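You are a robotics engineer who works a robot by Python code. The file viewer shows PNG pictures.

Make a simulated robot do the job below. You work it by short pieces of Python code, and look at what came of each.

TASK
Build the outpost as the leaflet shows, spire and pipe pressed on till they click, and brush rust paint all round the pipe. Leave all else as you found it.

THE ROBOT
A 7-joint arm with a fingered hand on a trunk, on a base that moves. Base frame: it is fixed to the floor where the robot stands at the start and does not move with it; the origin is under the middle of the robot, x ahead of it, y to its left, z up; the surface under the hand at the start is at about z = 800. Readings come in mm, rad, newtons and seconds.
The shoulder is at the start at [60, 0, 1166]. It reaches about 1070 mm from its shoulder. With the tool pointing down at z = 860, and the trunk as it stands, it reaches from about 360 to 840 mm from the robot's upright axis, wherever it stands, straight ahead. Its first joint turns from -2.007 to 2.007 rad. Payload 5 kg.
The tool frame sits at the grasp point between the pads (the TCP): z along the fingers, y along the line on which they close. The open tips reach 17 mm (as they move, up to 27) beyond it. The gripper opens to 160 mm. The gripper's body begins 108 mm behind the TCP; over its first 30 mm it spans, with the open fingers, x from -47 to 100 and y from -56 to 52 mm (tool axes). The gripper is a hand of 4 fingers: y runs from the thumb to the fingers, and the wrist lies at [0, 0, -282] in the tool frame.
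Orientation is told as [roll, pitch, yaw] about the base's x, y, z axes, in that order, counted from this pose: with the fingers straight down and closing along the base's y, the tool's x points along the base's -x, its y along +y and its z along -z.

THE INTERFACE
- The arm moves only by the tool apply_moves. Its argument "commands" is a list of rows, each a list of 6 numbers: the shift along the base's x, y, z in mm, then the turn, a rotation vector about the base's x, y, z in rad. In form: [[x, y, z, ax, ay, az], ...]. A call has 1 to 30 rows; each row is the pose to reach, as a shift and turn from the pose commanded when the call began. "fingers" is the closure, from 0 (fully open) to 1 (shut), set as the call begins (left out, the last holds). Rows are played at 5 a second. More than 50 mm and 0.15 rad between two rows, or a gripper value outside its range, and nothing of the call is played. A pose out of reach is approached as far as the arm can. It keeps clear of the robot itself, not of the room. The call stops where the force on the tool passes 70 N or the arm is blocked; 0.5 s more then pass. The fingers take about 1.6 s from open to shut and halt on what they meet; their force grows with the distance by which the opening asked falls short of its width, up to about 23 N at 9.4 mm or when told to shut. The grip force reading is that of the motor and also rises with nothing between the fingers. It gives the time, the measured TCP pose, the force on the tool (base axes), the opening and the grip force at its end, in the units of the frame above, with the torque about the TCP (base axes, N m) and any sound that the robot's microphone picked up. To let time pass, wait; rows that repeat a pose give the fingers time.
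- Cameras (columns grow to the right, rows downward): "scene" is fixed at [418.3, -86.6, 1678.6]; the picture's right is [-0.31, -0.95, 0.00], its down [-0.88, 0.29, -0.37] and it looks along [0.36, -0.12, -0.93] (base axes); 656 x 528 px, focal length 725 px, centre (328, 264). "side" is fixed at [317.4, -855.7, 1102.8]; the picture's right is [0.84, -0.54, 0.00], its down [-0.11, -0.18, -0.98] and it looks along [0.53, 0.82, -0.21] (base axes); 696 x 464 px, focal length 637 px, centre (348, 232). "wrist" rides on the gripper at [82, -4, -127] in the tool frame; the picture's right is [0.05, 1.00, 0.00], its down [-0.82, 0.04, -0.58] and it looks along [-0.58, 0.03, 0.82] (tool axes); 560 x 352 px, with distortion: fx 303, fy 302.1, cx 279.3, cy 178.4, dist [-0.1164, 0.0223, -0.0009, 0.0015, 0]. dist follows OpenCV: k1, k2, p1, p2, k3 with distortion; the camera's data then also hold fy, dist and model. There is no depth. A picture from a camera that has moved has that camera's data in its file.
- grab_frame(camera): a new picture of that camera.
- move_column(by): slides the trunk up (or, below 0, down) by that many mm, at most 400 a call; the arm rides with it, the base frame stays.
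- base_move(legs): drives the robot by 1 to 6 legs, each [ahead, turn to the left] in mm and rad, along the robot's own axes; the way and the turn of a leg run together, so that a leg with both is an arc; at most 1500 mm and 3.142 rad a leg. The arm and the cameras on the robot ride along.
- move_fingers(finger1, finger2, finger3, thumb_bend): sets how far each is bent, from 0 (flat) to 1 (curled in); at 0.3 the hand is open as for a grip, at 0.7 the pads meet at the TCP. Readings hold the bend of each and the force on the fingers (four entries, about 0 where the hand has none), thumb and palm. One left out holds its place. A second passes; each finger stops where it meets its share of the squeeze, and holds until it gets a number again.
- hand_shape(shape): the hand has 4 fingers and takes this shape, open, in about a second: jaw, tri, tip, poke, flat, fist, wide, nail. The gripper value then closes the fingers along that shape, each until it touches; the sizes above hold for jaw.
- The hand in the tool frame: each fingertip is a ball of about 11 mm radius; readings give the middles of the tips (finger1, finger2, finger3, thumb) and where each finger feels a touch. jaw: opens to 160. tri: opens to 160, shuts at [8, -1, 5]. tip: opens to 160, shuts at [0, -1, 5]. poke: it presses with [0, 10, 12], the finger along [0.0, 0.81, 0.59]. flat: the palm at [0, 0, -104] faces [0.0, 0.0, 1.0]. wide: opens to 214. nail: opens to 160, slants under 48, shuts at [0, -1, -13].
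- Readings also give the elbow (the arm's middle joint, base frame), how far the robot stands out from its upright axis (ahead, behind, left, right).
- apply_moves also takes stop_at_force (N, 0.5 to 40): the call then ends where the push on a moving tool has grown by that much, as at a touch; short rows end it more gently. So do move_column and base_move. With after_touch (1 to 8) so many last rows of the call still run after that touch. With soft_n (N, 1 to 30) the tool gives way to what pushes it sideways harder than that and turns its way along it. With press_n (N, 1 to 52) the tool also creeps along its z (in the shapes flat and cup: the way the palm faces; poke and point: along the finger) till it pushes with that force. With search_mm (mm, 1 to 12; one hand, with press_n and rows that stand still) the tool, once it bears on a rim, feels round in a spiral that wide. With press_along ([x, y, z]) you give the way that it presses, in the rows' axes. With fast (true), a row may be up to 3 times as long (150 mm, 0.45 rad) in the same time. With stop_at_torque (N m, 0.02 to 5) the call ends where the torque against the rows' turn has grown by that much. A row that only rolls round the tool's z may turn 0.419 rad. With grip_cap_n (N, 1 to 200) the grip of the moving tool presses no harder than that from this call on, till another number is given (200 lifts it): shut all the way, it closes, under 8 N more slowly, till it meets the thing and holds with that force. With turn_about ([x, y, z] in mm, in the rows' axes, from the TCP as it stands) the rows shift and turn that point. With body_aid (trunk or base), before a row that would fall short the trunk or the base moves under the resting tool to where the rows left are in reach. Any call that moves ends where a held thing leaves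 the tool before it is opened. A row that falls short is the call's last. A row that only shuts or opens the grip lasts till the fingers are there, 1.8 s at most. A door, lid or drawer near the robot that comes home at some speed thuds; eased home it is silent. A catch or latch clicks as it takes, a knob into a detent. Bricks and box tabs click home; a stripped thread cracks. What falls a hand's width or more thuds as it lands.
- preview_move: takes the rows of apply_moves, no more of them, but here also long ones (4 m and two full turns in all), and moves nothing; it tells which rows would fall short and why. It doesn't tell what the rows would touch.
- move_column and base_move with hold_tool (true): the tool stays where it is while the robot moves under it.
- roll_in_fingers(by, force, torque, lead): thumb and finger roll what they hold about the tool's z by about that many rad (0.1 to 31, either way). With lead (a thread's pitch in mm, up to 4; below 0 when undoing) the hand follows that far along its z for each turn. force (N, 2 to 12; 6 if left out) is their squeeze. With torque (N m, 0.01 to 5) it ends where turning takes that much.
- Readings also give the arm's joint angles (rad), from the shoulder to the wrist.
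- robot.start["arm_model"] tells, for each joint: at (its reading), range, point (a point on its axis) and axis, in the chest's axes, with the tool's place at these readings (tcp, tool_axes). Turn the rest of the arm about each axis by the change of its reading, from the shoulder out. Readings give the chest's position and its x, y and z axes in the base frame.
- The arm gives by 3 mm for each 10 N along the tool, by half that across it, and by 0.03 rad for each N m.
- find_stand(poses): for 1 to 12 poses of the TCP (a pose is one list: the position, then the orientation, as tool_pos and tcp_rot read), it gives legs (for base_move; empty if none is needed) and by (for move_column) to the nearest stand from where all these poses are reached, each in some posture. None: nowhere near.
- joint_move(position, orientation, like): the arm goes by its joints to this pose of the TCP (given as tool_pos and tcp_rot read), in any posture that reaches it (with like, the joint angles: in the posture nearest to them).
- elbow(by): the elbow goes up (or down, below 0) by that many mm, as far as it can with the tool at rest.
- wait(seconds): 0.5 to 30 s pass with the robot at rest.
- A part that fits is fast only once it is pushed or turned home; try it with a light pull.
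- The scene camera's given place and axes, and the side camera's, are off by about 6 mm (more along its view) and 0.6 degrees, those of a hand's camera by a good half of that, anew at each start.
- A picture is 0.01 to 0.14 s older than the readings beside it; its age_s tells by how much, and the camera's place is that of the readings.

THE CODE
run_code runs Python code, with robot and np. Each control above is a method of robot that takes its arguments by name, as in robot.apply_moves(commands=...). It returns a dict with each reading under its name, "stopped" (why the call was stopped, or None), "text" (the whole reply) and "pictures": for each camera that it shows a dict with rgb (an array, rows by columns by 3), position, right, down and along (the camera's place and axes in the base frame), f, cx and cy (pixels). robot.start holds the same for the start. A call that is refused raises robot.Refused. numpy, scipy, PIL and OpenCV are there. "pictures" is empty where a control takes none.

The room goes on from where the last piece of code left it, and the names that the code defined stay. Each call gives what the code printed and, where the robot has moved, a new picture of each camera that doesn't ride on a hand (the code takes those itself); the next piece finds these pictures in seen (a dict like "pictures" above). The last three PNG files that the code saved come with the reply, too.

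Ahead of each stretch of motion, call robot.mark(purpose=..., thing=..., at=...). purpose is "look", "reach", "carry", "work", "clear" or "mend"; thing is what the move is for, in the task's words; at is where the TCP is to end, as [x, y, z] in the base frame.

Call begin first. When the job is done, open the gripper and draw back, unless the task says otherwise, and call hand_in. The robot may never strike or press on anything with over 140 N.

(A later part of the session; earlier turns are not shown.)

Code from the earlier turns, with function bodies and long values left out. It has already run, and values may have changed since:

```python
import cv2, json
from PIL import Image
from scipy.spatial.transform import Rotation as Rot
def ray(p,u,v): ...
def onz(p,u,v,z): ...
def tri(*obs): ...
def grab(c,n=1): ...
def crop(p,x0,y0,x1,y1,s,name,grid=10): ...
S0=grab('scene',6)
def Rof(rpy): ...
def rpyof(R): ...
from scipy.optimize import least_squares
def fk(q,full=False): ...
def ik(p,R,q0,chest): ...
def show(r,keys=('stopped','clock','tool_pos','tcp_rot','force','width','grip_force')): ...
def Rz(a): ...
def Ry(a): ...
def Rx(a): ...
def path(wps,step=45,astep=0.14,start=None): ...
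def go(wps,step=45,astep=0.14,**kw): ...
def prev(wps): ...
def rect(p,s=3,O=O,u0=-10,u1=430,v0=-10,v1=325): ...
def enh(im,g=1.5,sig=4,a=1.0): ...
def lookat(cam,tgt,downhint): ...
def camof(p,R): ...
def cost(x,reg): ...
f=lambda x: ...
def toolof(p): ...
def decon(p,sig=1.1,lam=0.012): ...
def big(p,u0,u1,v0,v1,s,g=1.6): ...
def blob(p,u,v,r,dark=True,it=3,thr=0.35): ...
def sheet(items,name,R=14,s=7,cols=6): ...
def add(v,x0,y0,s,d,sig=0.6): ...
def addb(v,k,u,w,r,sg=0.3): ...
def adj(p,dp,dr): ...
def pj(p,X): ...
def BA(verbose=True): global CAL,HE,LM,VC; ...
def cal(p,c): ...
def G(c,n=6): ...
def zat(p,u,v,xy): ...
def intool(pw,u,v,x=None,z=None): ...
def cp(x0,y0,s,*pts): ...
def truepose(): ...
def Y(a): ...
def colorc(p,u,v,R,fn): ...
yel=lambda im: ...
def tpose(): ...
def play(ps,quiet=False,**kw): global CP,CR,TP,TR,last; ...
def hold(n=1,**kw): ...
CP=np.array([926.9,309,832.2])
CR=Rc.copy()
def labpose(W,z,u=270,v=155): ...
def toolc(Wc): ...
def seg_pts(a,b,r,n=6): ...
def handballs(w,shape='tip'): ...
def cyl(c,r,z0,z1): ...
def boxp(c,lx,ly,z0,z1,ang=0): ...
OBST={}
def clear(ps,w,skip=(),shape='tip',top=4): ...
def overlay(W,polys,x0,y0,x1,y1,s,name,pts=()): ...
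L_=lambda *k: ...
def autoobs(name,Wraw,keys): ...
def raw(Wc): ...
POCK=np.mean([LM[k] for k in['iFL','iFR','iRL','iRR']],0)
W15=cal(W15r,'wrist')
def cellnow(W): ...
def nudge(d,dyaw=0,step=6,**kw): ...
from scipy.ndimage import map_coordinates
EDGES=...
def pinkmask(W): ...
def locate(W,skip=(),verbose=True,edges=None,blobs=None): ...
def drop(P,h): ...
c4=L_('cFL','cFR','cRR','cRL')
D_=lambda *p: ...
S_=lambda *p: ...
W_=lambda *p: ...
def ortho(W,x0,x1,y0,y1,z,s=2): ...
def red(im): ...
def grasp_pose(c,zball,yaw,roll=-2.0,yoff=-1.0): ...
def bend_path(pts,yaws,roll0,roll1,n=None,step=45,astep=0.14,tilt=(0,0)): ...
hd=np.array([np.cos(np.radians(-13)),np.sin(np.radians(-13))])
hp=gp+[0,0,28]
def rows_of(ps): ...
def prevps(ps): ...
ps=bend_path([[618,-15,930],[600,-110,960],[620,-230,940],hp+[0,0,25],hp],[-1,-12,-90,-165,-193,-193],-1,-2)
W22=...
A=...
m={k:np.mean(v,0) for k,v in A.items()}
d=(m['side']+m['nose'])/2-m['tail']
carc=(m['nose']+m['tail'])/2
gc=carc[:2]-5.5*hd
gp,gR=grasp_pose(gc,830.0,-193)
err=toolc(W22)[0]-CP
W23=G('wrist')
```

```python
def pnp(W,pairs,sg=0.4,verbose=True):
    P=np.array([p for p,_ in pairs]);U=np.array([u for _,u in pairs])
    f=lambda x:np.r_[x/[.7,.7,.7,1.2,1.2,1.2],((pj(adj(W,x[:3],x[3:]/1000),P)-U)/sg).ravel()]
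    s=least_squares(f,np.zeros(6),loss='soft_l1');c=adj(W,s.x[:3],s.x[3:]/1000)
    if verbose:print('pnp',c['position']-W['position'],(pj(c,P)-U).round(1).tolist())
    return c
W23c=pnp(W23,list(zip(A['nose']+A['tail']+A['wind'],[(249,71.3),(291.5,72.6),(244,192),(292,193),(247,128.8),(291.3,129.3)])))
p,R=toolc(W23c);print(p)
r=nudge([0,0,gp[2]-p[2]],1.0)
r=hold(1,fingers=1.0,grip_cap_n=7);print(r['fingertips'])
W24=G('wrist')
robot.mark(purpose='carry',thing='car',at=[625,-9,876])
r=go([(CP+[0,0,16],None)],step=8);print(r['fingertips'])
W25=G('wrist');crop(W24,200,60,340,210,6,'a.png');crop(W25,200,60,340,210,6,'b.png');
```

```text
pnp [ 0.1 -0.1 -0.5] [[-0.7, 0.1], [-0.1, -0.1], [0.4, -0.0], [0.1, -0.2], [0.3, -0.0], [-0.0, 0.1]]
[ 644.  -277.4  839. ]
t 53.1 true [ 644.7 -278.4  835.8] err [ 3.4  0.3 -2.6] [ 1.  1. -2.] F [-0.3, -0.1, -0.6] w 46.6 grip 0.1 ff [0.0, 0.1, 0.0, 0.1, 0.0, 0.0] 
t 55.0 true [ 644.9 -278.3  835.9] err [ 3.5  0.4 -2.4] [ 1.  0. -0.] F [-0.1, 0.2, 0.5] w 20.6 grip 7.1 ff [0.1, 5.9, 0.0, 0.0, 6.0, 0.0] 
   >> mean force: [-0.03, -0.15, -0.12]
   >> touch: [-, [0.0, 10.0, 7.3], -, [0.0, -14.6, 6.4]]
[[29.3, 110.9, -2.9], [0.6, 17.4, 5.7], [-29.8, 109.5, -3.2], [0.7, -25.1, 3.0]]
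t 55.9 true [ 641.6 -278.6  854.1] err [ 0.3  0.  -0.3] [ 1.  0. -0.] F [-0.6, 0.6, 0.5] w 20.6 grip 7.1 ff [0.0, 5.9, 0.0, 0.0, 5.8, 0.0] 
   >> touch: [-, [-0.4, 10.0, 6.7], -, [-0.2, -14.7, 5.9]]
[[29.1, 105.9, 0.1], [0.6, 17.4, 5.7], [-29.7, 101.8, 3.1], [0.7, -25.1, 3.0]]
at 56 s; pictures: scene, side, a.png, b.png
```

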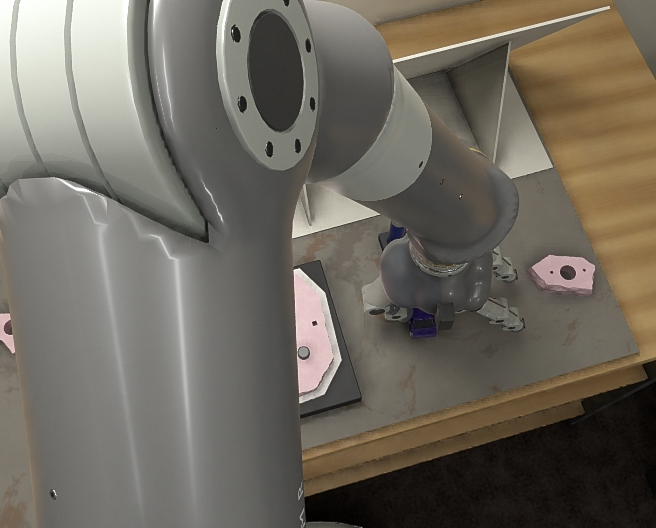

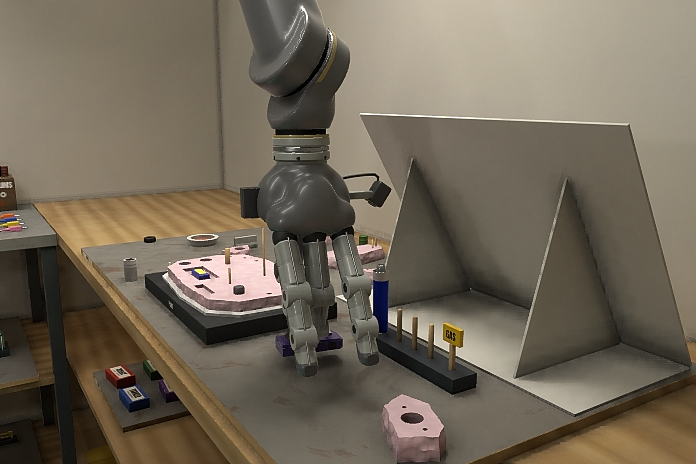

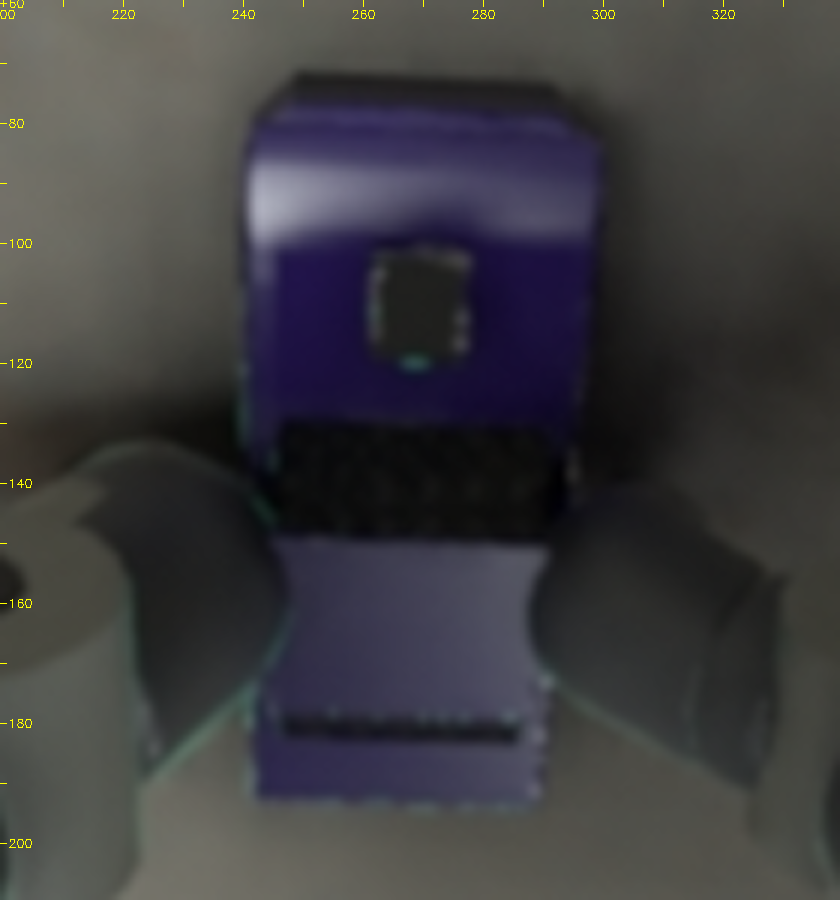

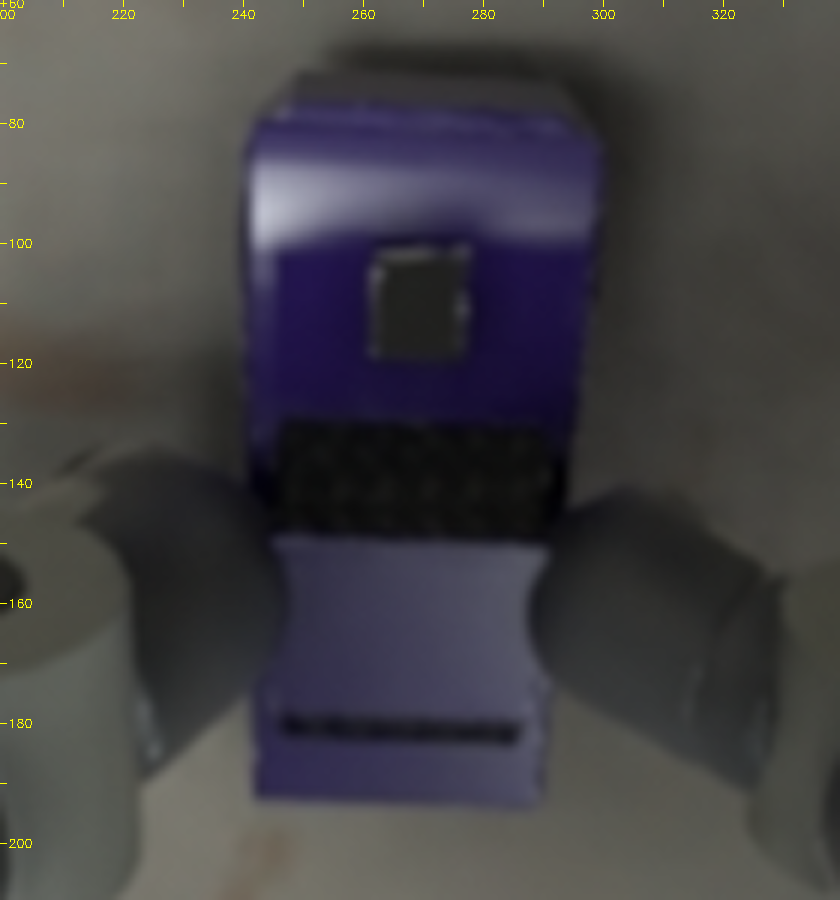

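```python
def inhand(W,pairs,sg=0.4,prior=(3,3,1.0,4,4,40)):
    """pose of the tool relative to a part whose points are given at its place on the mat"""
    P=np.array([p for p,_ in pairs]);U=np.array([u for _,u in pairs]);p0,R0_=toolc(W)
    def cam(x):
        R=Rot.from_rotvec(x[3:]/1000).as_matrix()@R0_;return cal(camof(p0+x[:3],R),'wrist'),p0+x[:3],R
    s=least_squares(lambda x:np.r_[x/np.array(prior),((pj(cam(x)[0],P)-U)/sg).ravel()],np.zeros(6),loss='soft_l1')
    c,p,R=cam(s.x);print('inhand',s.x,(pj(c,P)-U).round(1).tolist());return p,R
pairs=list(zip(A['nose']+A['tail']+A['wind']+A['roofF'],[(248.5,71.3),(292,73.5),(241.5,192.5),(289.5,194),(246,129.2),(290.5,130.3),(244.6,148.8),(291,150)]))
p,R=inhand(W24,pairs)
car_t=R.T@(np.array([648.7,-277.8,811])-p);carR_t=R.T@Rz(-11.9);print(car_t,np.round(carR_t,3).tolist())
CREC=np.mean(L_('cFL','cFR','cRR','cRL'),0);print(CREC)
def place_pose(part_t,partR_t,pos,Rw): R=Rw@partR_t.T;return np.array(pos)-R@part_t,R
pp,pR=place_pose(car_t,carR_t,[*CREC[:2],862],Rz(-91.65));print(pp,np.degrees(rpyof(pR)))
def yawof(R,near):
    a=np.degrees(np.arctan2(R[1,1],R[0,1]))-90;return a+360*round((near-a)/360)
ya=yawof(pR,-270)
ps=bend_path([[635,-262,915],[605,-140,940],[615,-30,925],pp+[0,0,12],pp],[-192,-197,-240,ya+3,ya,ya],-2,-2);ps[-1]=(pp,pR)
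del OBST['car'];clear(ps,24)
if prevps(ps):
    r=play(ps);print(r['joint angles'])
    W26=locate(G('wrist'))
    def carpoly(W,z=0):
        p,R=toolc(W);Rc_=R@carR_t;c=p+R@car_t;return np.array([c+Rc_@[x,y,z] for x,y in[(35,11),(31,15),(-35,15),(-35,-15),(31,-15),(35,-11)]]),c,np.degrees(np.arctan2(Rc_[1,0],Rc_[0,0]))
    P,c,a=carpoly(W26);print(c,a,'off',CREC-c)
    overlay(W26,[c4,P],150,30,400,230,5,'a.png')
```

```text
inhand [-1.2  0.1  1.8 -1.3  1.   8.1] [[0.0, -0.1], [-0.1, -0.1], [0.2, -0.0], [0.1, 0.2], [0.2, -0.2], [-0.0, 0.4], [-0.3, -0.3], [-0.0, 0.2]]
[ 4.8 -2.3 26.7] [[1.0, 0.006, -0.001], [0.006, -0.999, 0.036], [-0.001, -0.036, -0.999]]
[625.6  -8.5 852.7]
[624.3  -3.6 888.7] [ 2.  -0.1 88.7]
clearance [('foam', 18.5), ('cell', 19.8), ('peg', 20.9), ('pkL', 45.6)]
every row is in reach
t 58.8 true [626.2  -0.7 889.8] err [1.9 2.9 1.1] [-0.  4.  1.] F [-0.7, 0.1, -0.3] w 21.4 grip 6.8 ff [0.0, 6.1, 0.0, 0.0, 6.1, 0.0] 
   >> touch: [-, [-0.6, 9.7, 6.6], -, [0.2, -15.0, 6.3]]
[-0.759, 0.906, -0.826, 2.279, 1.112, 0.757, 1.866]
locate [ 0.9 -0.  -0.3] [ 0.  -0.  -0.6] [] {'bB': (1, -0.2), 'bF': (1, 1.2), 'cB': (2, 0.2), 'cF': (8, -0.1)}
[628.2  -5.6 862.8] -91.59124526612086 off [ -2.6  -2.9 -10.1]
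at 59 s; pictures: scene, side, a.png
```

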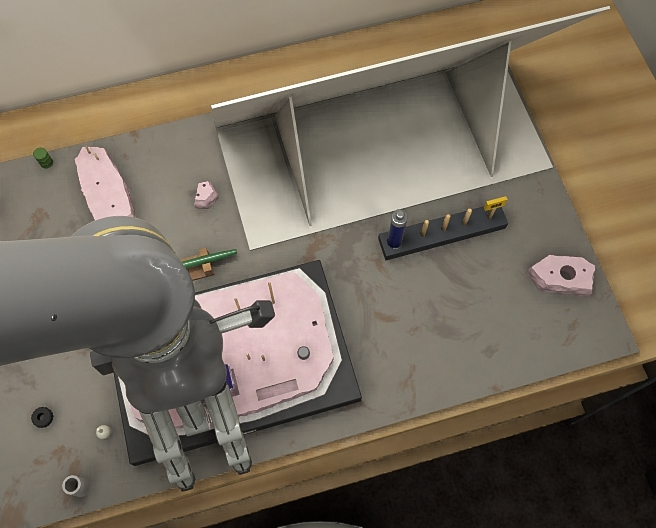

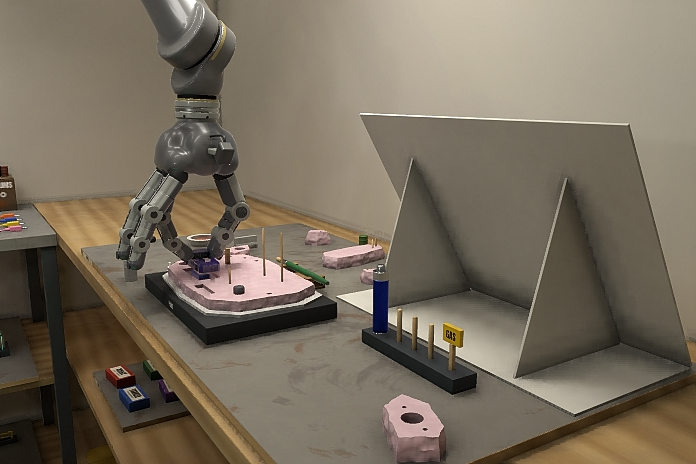

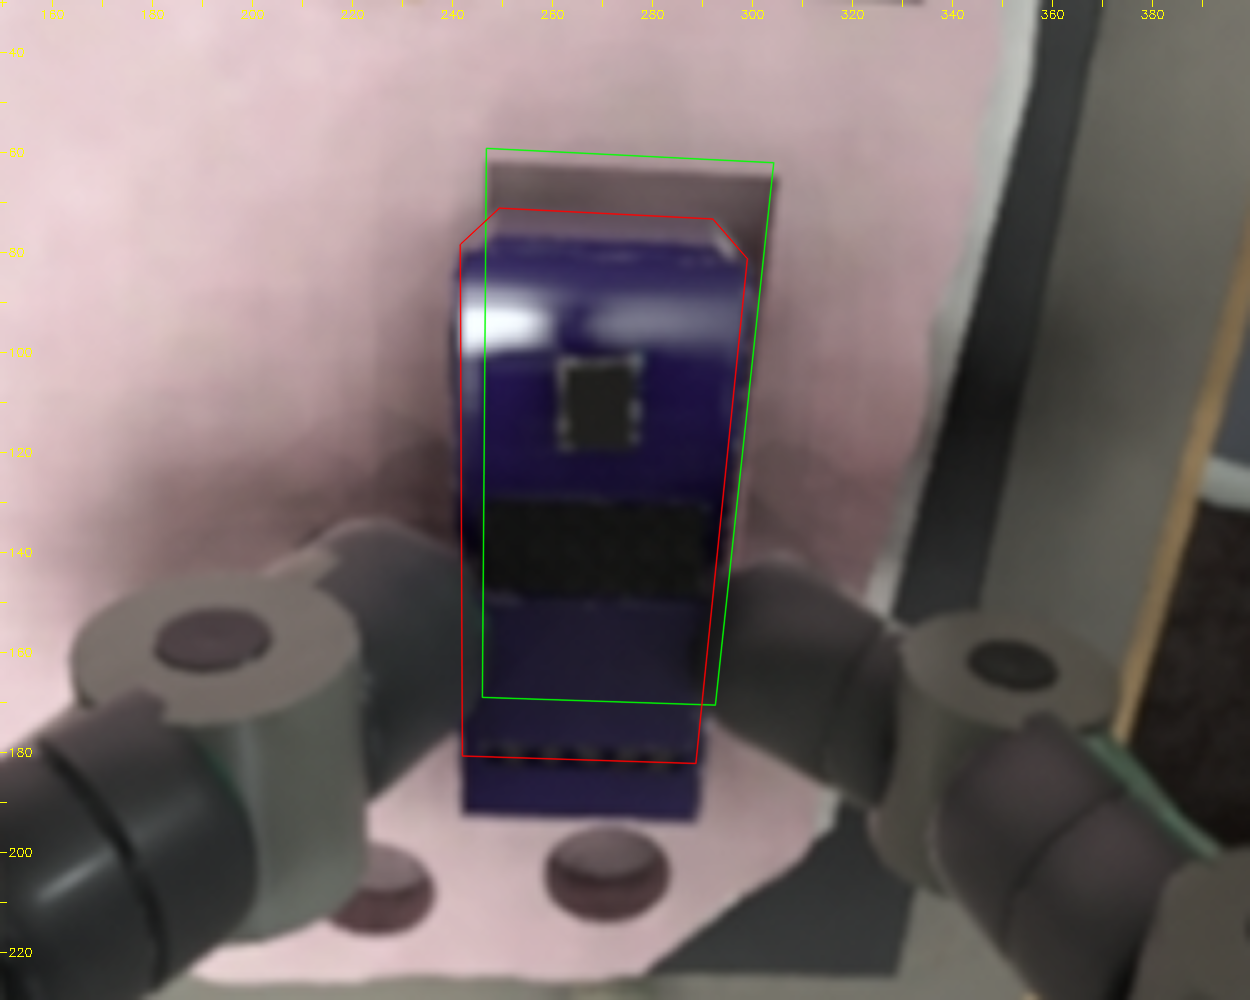

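```python
def edge_set(skip=()):
    E=[]
    for k,(a,b) in EDGES.items():
        if k in skip or k[0] in skip: continue
        A_,B_=LM[a],LM[b];cen=np.mean([LM[a[0]+s] for s in('FL','FR','RL','RR')],0);t=(B_-A_)/np.linalg.norm(B_-A_);n=np.cross(t,[0,0,1]);n*=np.sign(n@(cen-A_))
        for s in np.linspace(0.15,0.85,max(3,int(np.linalg.norm(A_-B_)/5))):E.append((k,A_+(B_-A_)*s,t,n,True))
    for k,r_ in CIRC.items():
        if k in skip: continue
        for a in np.linspace(0,2*np.pi,13)[:-1]:
            e=np.array([np.cos(a),np.sin(a),0]);E.append((k,LM[k]+r_*e,np.cross([0,0,1],e),-e,True))
    return E
CIRC=dict(B1=8.6,B2=8.6);BLOBS=dict(H1=3,H2=3,H3=3,Q=3.5);SKIP=set()
def locate(W,skip=(),verbose=True,extra=()):
    skip=set(skip)|SKIP
    g=W['rgb'].astype('f8').mean(2);pk=pinkmask(W);Hh,Ww=g.shape;cur=W;x=np.zeros(6);ES=edge_set(skip)
    for it,win in enumerate((6,3.5,3)):
        B=[('x',np.array(P),u,v,0.3) for P,(u,v) in extra];E=[]
        for k,rmm in BLOBS.items():
            if k in skip: continue
            u,v=pj(cur,LM[k])[0];rp=rmm*303/np.linalg.norm(LM[k]-W['position'])*1.12+1.2
            if not(rp+9<u<Ww-rp-9 and rp+9<v<Hh-rp-9) or (LM[k]-W['position'])@W['along']<20:continue
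            with np.errstate(all='ignore'):
                try:u2,v2=blob(W,u,v,rp+(1 if it==0 else 0))
                except Exception: continue
            if not np.hypot(u2-u,v2-v)<win:continue
            ring=[(int(round(v2+(rp+1.0)*np.sin(a))),int(round(u2+(rp+1.0)*np.cos(a)))) for a in np.linspace(0,6.28,16)]
            rg=np.array([g[a,b] for a,b in ring])
            if not all(pk[a,b] for a,b in ring) or g[int(round(v2)),int(round(u2))]>0.75*np.median(rg) or rg.min()<0.7*np.median(rg):continue
            B.append((k,LM[k],u2,v2,0.25))
        for k,P,t,n,_ in ES:
            uv=pj(cur,[P,P+t*0.3,P+n*0.3]);d=uv[1]-uv[0];nn=np.array([-d[1],d[0]])/np.linalg.norm(d)
            if nn@(uv[2]-uv[0])<0:nn=-nn
            s=np.arange(-win,win+.01,0.25);Q_=uv[0]+s[:,None]*nn
            if Q_.min()<2 or Q_[:,0].max()>Ww-3 or Q_[:,1].max()>Hh-3:continue
            pr=map_coordinates(g,[Q_[:,1],Q_[:,0]],order=1);gr=-cv2.GaussianBlur(np.gradient(pr)[:,None],(0,0),2.0)[:,0];i=gr.argmax()
            if i<3 or i>len(s)-4 or gr[i]<1.0:continue
            m=abs(s-s[i])<2.1
            if not pk[np.round(Q_[m,1]).astype(int),np.round(Q_[m,0]).astype(int)].all():continue
            w=np.clip(gr-0.6*gr[i],0,None)*m;E.append((k,P,uv[0]+nn*((w@s)/w.sum()+0.25),nn))
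        def f(x):
            c=adj(W,x[:3],x[3:]/1000);res=[x/[1,1,1,1.3,1.3,1.3]]
            for k,P,u,v,sg in B:res.append((pj(c,P)[0]-[u,v])/sg)
            if E: res.append(np.array([(a-e[2])@e[3] for a,e in zip(pj(c,[e[1] for e in E]),E)])/0.6)
            return np.concatenate(res)
        s=least_squares(f,x,loss='soft_l1',f_scale=1.0);x=s.x;cur=adj(W,x[:3],x[3:]/1000)
    if verbose: print('locate',cur['position']-W['position'],x[3:],[(b[0],*(pj(cur,b[1])[0]-b[2:4]).round(1).tolist()) for b in B],{k:(sum(e[0]==k for e in E),round(np.mean([(pj(cur,e[1])[0]-e[2])@e[3] for e in E if e[0]==k]),1)) for k in sorted({e[0] for e in E})})
    return cur
locate(W15)
W26=locate(G('wrist'),skip=('cB','cL','cF'));P,c,a=carpoly(W26);print(c,a,'off',CREC-c)
r=nudge([*(CREC-c)[:2],856.8-c[2]],0)
W27=locate(G('wrist'),skip=('cB','cL','cF'));P,c,a=carpoly(W27);print(c,a,'off',CREC-c)
overlay(W27,[c4,P],150,0,400,230,4.5,'a.png',pts=L_('B1','B2','PLt','PRt'))
```

```text
locate [ 0.1 -0.2 -0.2] [ 0.1 -0.2  0. ] [('H2', 0.0, 0.1), ('H3', 0.0, -0.0), ('Q', 0.1, -0.0)] {'B2': (12, 0.7), 'bB': (9, 0.1), 'bF': (9, -0.0), 'bL': (3, -0.1), 'bR': (3, -0.3), 'cF': (14, 0.1), 'cL': (4, -0.1), 'cR': (3, -0.0)}
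locate [ 1.1 -1.3 -1.3] [ 0.7 -0.8  0.7] [('H3', -0.1, -0.1)] {'B1': (8, 0.3), 'B2': (12, 0.2), 'bB': (2, 0.3), 'bF': (2, 0.0), 'bL': (3, -0.1), 'cR': (6, 0.1)}
[628.5  -7.  861.7] -91.68083320333645 off [-3.  -1.5 -9. ]
t 59.5 true [623.6  -4.3 883.8] err [ 2.2  0.9 -0. ] [1. 2. 0.] F [-0.1, 0.5, -0.7] w 21.8 grip 7.1 ff [0.0, 6.6, 0.0, 0.1, 6.5, 0.1] 
   >> touch: [-, [-0.4, 10.8, 6.9], -, [-0.2, -15.5, 4.9]]
locate [ 1.5  0.2 -0.3] [ 0.1  0.  -0.8] [('H3', -0.1, 0.1)] {'B1': (8, 0.3), 'B2': (12, 0.3), 'bB': (2, 0.2), 'bF': (3, 0.3), 'bL': (3, 0.1), 'cR': (6, 0.0)}
[626.3  -8.9 856.8] -91.5945335675874 off [-0.7  0.5 -4.1]
at 60 s; pictures: scene, side, a.png
```

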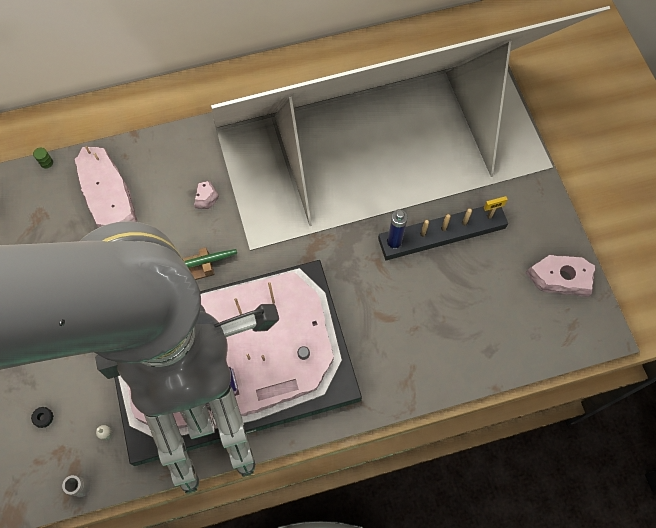

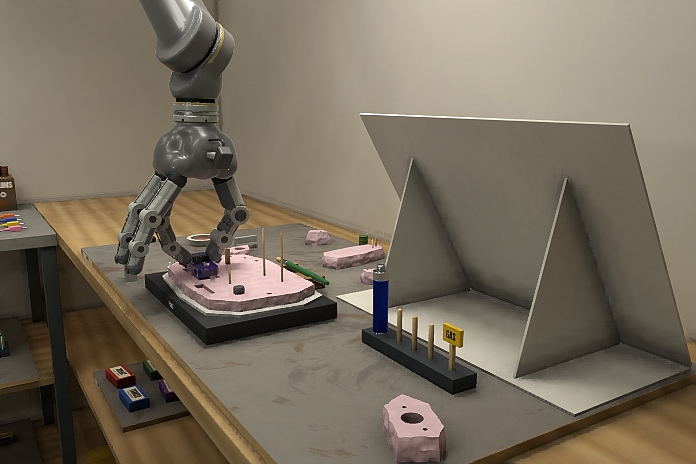

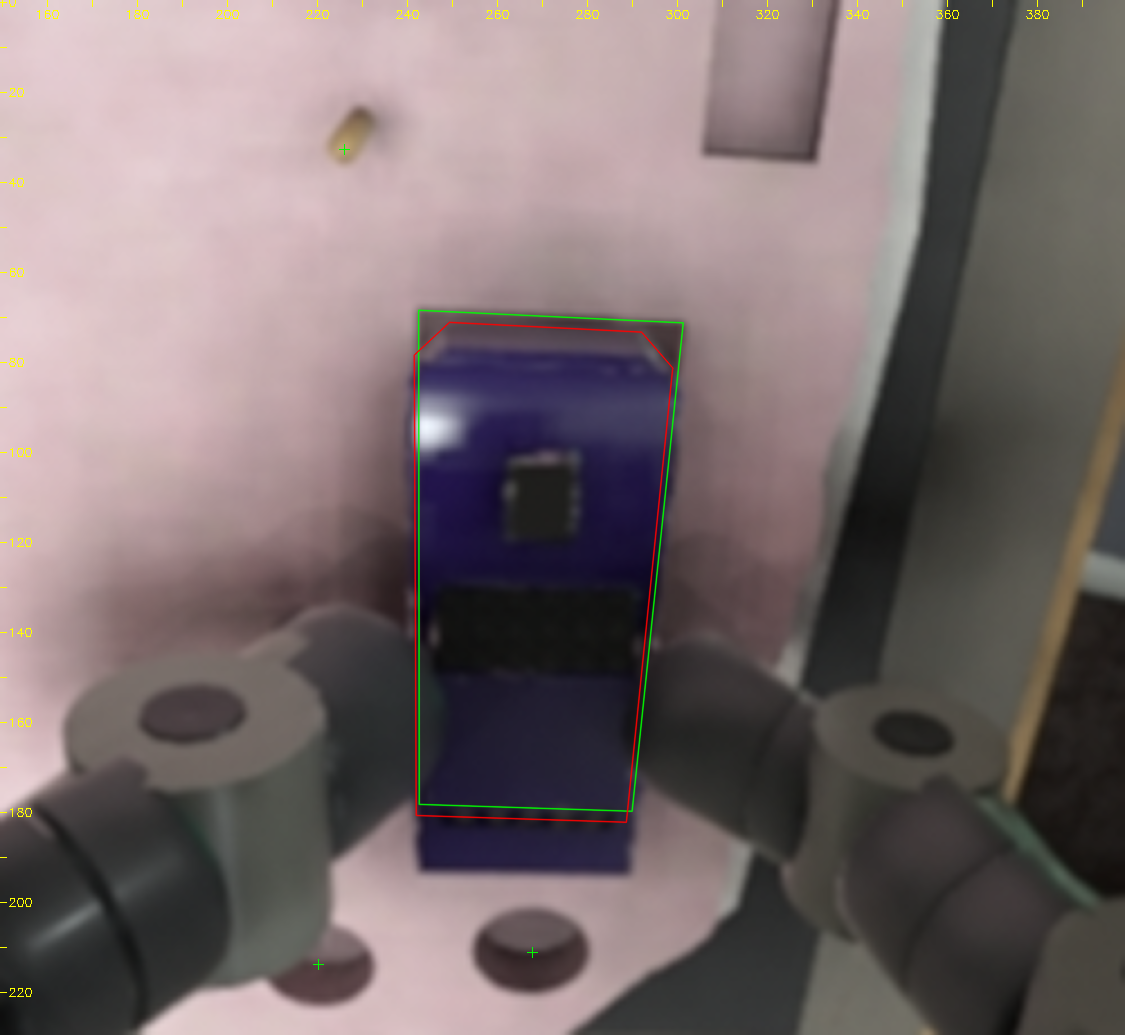

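```python
p0=CP+[-0.5,0.5,-2.5]
ps=path([(p0,None)],step=3)+path([(p0+[0,0,-9],None)],step=1.0,start=(p0,CR))
r=play(ps,stop_at_force=2.0)
W28=locate(G('wrist'),skip=('cB','cL','cF','cR'));P,c,a=carpoly(W28);print(c,a,'off',CREC-c)
overlay(W28,[c4,P],200,50,340,230,6,'a.png',pts=L_('B1','B2'))
D=G('side');crop(D,165,235,245,295,12,'b.png');
```

```text
t 61.7 true [622.8  -4.5 873.8] err [1.9 0.1 0. ] [1. 2. 1.] F [0.6, 1.1, 0.5] w 22.3 grip 7.0 ff [0.0, 6.3, 0.0, 0.0, 6.5, 0.0] STOP stopped in row 8: the force on the tool changed by as much as was aske
   >> touch: [-, [0.4, 11.7, 7.5], -, [0.1, -14.7, 5.1]]
locate [0.8 0.  0.5] [-0.  -0.  -0.8] [('H3', -0.1, 0.1)] {'B1': (9, 0.3), 'B2': (12, 0.4), 'bB': (3, 0.3), 'bF': (3, 0.4), 'bL': (3, 0.1)}
[624.8  -9.3 847.6] -91.54791797995624 off [0.8 0.8 5.1]
at 62 s; pictures: scene, side, a.png, b.png
```

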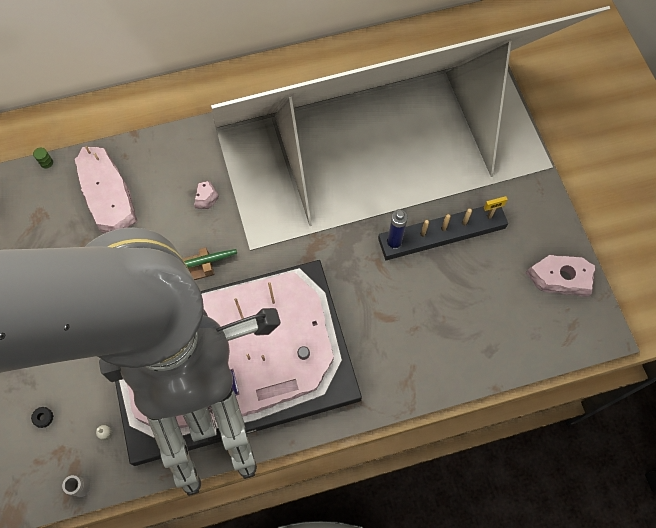

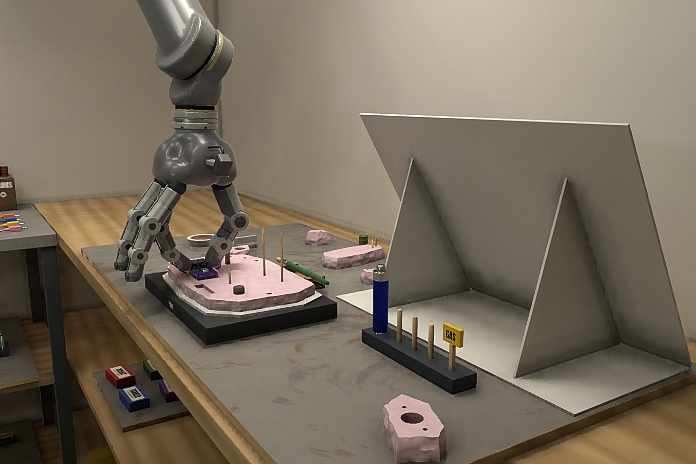

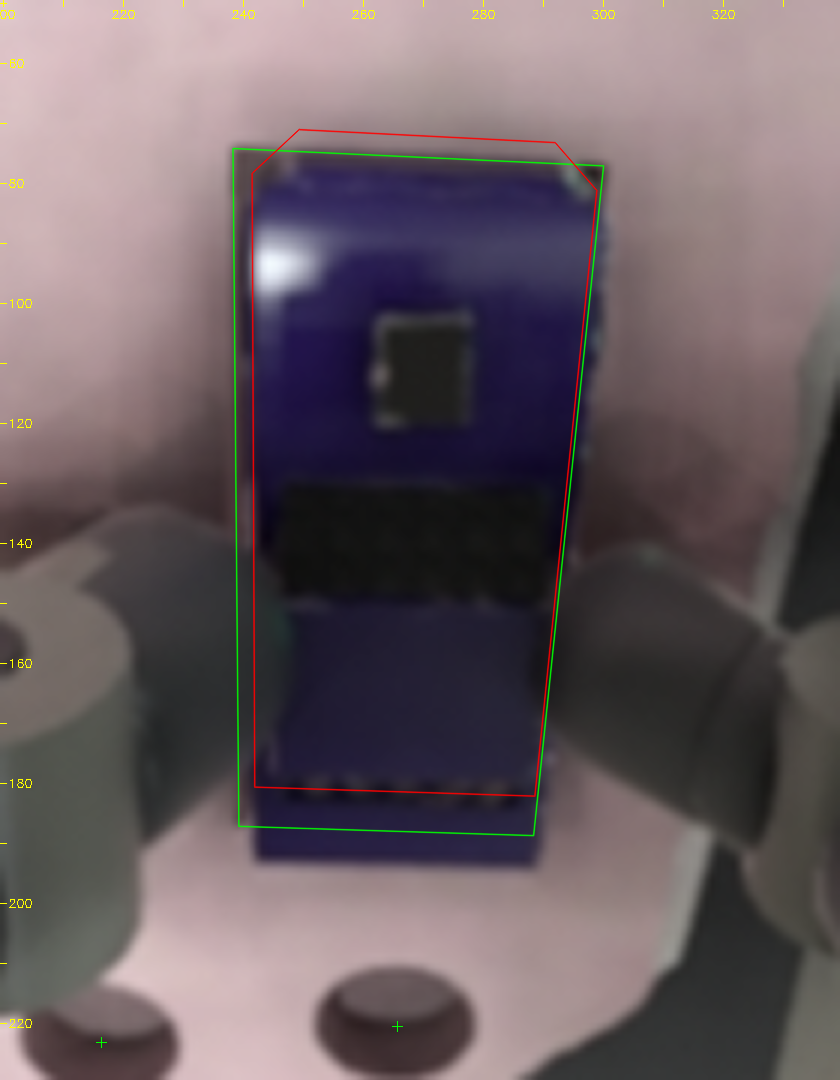

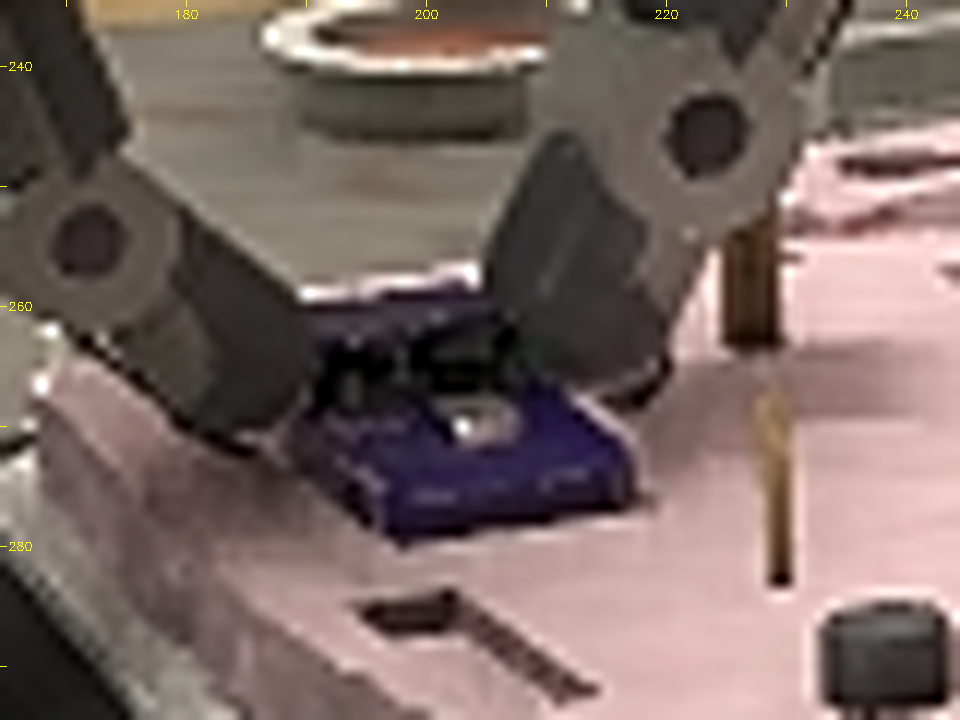

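```python
robot.mark(purpose='clear',thing='car',at=[624,-4,920])
r=play([(CP.copy(),CR.copy())]*2+path([(CP+[0,0,40],None)],step=14),fingers=1-40/160)
OBST['car']=boxp(CREC,30,70,853,868,-1.65);SKIP|={'c'}
def oshow(W,cx,cy,hx,hy,z,s=6,lab=''):
    im=ortho(W,cx-hx,cx+hx,cy-hy,cy+hy,z,s).copy()
    for x in range(int(np.ceil((cx-hx)/10))*10,int(cx+hx),10):
        Yp=int((cx+hx-x)*s);cv2.line(im,(0,Yp),(6,Yp),(255,255,0),1);cv2.putText(im,str(x),(8,Yp+4),0,0.35,(255,255,0),1)
    for y in range(int(np.ceil((cy-hy)/10))*10,int(cy+hy),10):
        Xp=int((cy+hy-y)*s);cv2.line(im,(Xp,0),(Xp,6),(255,255,0),1);cv2.putText(im,str(y),(Xp-10,17),0,0.35,(255,255,0),1)
    cv2.putText(im,lab,(40,im.shape[0]-6),0,0.5,(0,255,255),1)
    return im
def save(ims,name,ax=1):
    if ax==1:
        h=max(i.shape[0] for i in ims);ims=[np.pad(i,((0,h-i.shape[0]),(0,0),(0,0))) for i in ims]
    else:
        w=max(i.shape[1] for i in ims);ims=[np.pad(i,((0,0),(0,w-i.shape[1]),(0,0))) for i in ims]
    Image.fromarray(np.concatenate(ims,ax)).save(name)
S0c=cal(S0,'scene')
save([oshow(S0c,935,60,72,42,831,5,'S top'),oshow(S0c,935,60,72,42,812,5,'S bottom'),oshow(VC['W6'],935,60,72,42,831,5,'W6 top')],'a.png')
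save([oshow(S0c,638,-468,32,48,830.3,7,'S slab2 top'),oshow(S0c,638,-468,32,48,812,7,'S slab2 bottom')],'b.png')
print({k:LM[k] for k in ['s1a','s1b','s2a','s2b','s2c','s3a','s3b','s3c','rSa','rSb','rLa','rLb','SLb','SRb','SLt','PLb','PRb','PLt']})
W29=locate(G('wrist'));crop(W29,0,0,560,352,2.4,'c.png',20);
```

```text
t 64.0 true [623.   -4.6 914.8] err [2.2 0.  1. ] [2. 1. 2.] F [0.4, -0.1, -0.1] w 38.4 grip 0.0 ff [0.0, 0.1, 0.1, 0.0, 0.0, 0.0] 
{'s1a': array([937.6,  62.1, 830.8]), 's1b': array([898.9,  49.5, 830.8]), 's2a': array([ 644.3, -450.4,  829.8]), 's2b': array([ 634.7, -490.3,  829.8]), 's2c': array([ 637.7, -469.5,  829.8]), 's3a': array([759.9, 189.2, 826.9]), 's3b': array([792.8, 213.2, 826.9]), 's3c': array([777.3, 199.4, 826.9]), 'rSa': array([892.5, -69.7, 830.8]), 'rSb': array([881.4, -58.7, 830.8]), 'rLa': array([955.8, 207.7, 837.4]), 'rLb': array([945.4, 221.1, 837.3]), 'SLb': array([695.5, -70.7, 852.7]), 'SRb': array([ 702.2, -110.8,  852.7]), 'SLt': array([695.5, -70.7, 920.1]), 'PLb': array([645.7, -65. , 852.7]), 'PRb': array([639.4, -80.9, 852.7]), 'PLt': array([645.8, -65.1, 869.7])}
locate [-0.  -0.8 -0.3] [ 0.3  0.1 -0.1] [('H3', -0.0, -0.0)] {'B1': (8, 0.2), 'B2': (12, 0.3), 'bB': (2, 0.2), 'bF': (2, 0.2), 'bL': (3, 0.1)}
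at 64 s; pictures: scene, side, a.png, b.png, c.png
```

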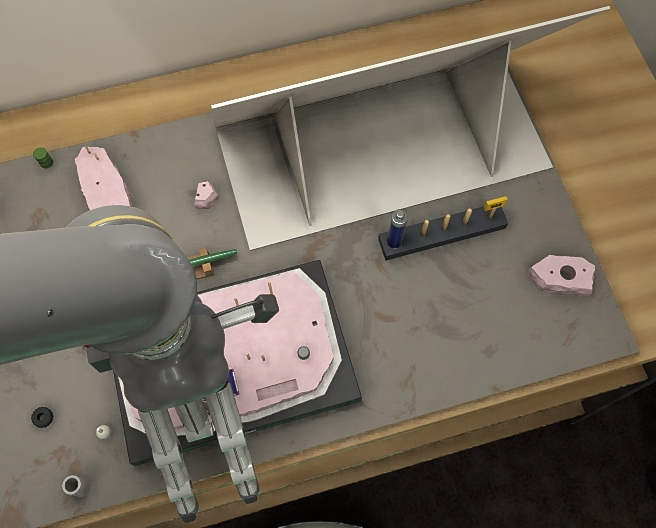

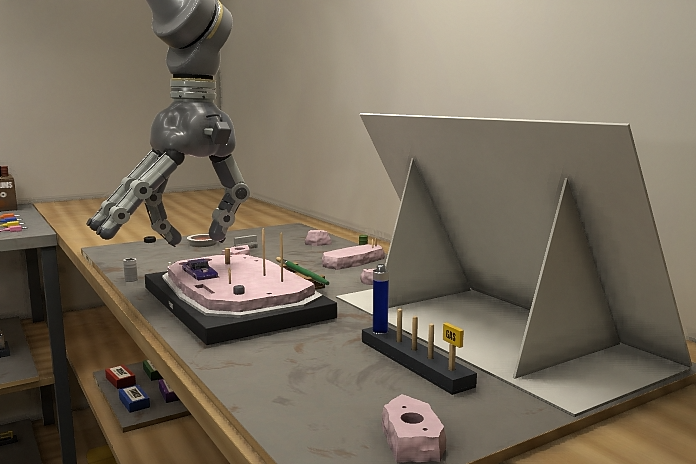

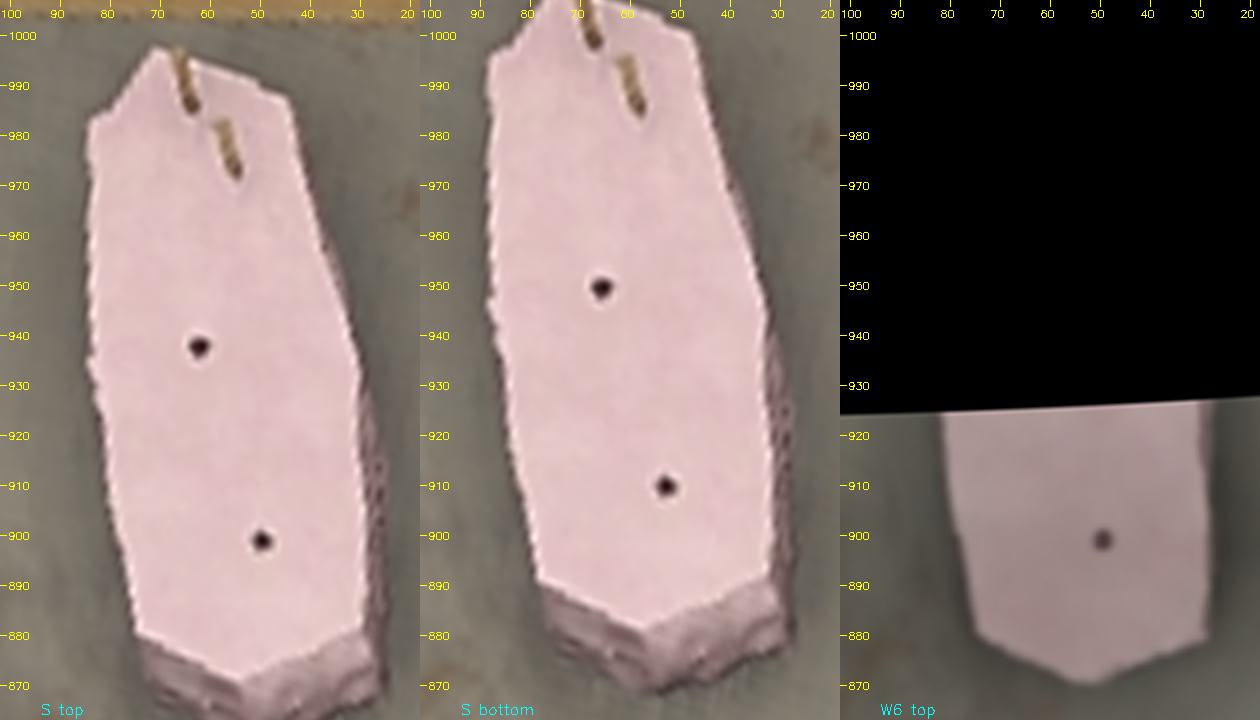

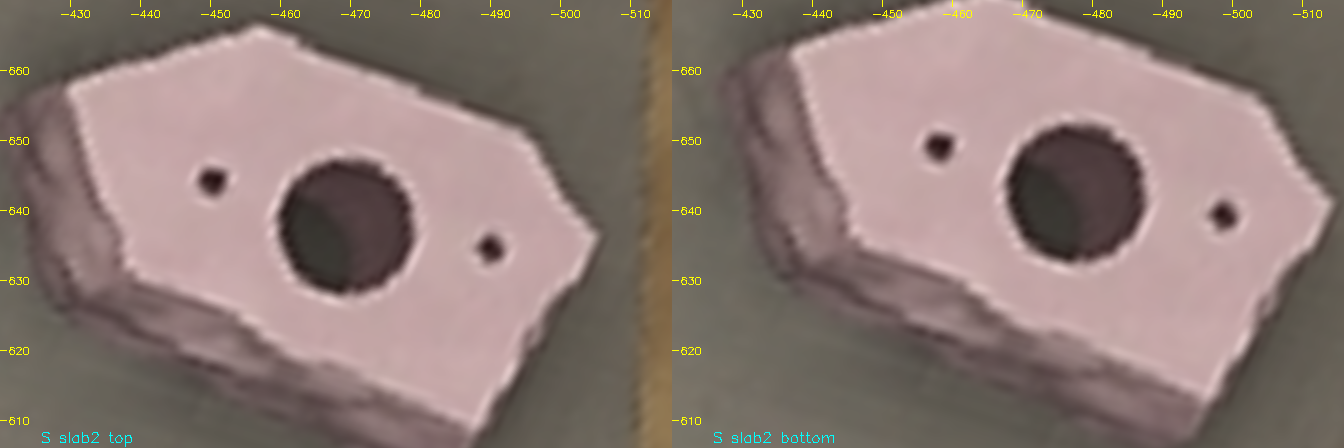

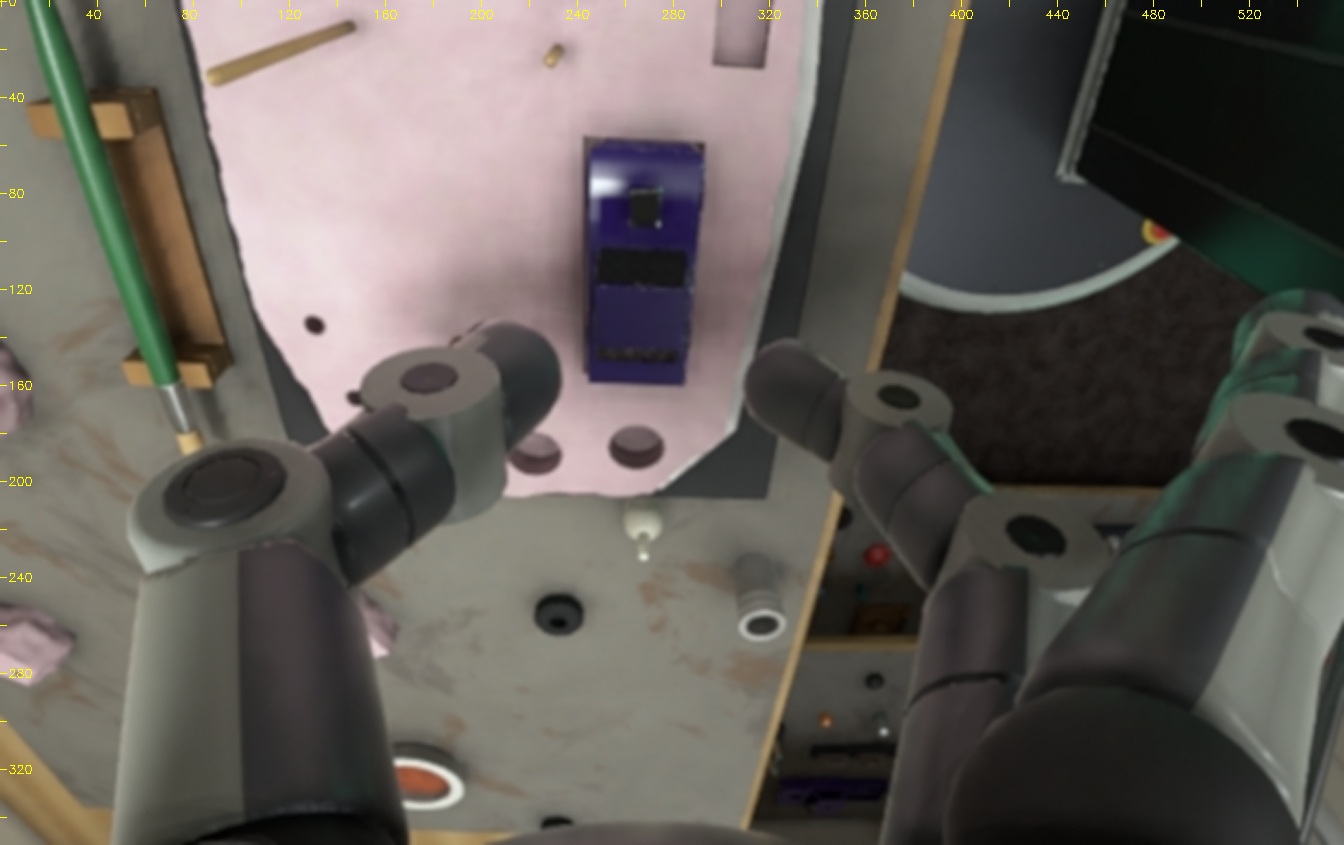

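```python
robot.mark(purpose='reach',thing='long foam slab',at=[917,55,833])
r=robot.hand_shape(shape='jaw');print(r['fingertips'])
gc=np.array([917.5,55.5])
gp,gR=grasp_pose(gc,825.5,-173,roll=-1.0,yoff=0)
hp=gp+[0,0,38]
ps=bend_path([[690,25,950],[830,60,935],hp+[0,0,18],hp],[-271.3,-255,-200,-173,-173],-2,-1)
clear(ps[:3],150,shape='jaw');clear(ps[3:],100,shape='jaw');clear([(gp,gR)],74,shape='jaw',skip=('slab1',))
if prevps(ps):
    r=play(ps,fingers=1-74/160,grip_cap_n=10);print(r['joint angles'],r['fingertips'])
    W30=G('wrist',8);crop(W30,0,0,560,352,2.4,'a.png',20)
```

```text
[[29.9, 91.4, 6.3], [-0.1, 86.6, 7.9], [-30.0, 92.0, 5.4], [0.1, -89.1, 6.3]]
clearance [('skL', 61.7), ('car', 65.2), ('foam', 65.2), ('peg', 67.1)]
clearance [('slab1', 33.4), ('skL', 44.2), ('rockS', 45.8), ('peg', 55.3)]
clearance [('rockS', 33.3), ('s1picks', 45.3), ('green', 70.9), ('brush', 73.8)]
every row is in reach
t 68.2 true [917.8  55.7 872.7] err [0.3 0.1 1.9] [-2.  0.  5.] F [-0.7, -0.1, 0.4] w 74.3 grip 0.0 ff [0.0, 0.0, 0.1, 0.1, 0.1, 0.0] 
[-0.387, 1.175, -0.511, 1.251, 0.337, 1.012, 0.927] [[29.7, 46.3, 5.8], [-0.3, 47.4, 5.8], [-30.3, 47.2, 5.8], [0.4, -49.8, 4.6]]
at 68 s; pictures: scene, side, a.png
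```

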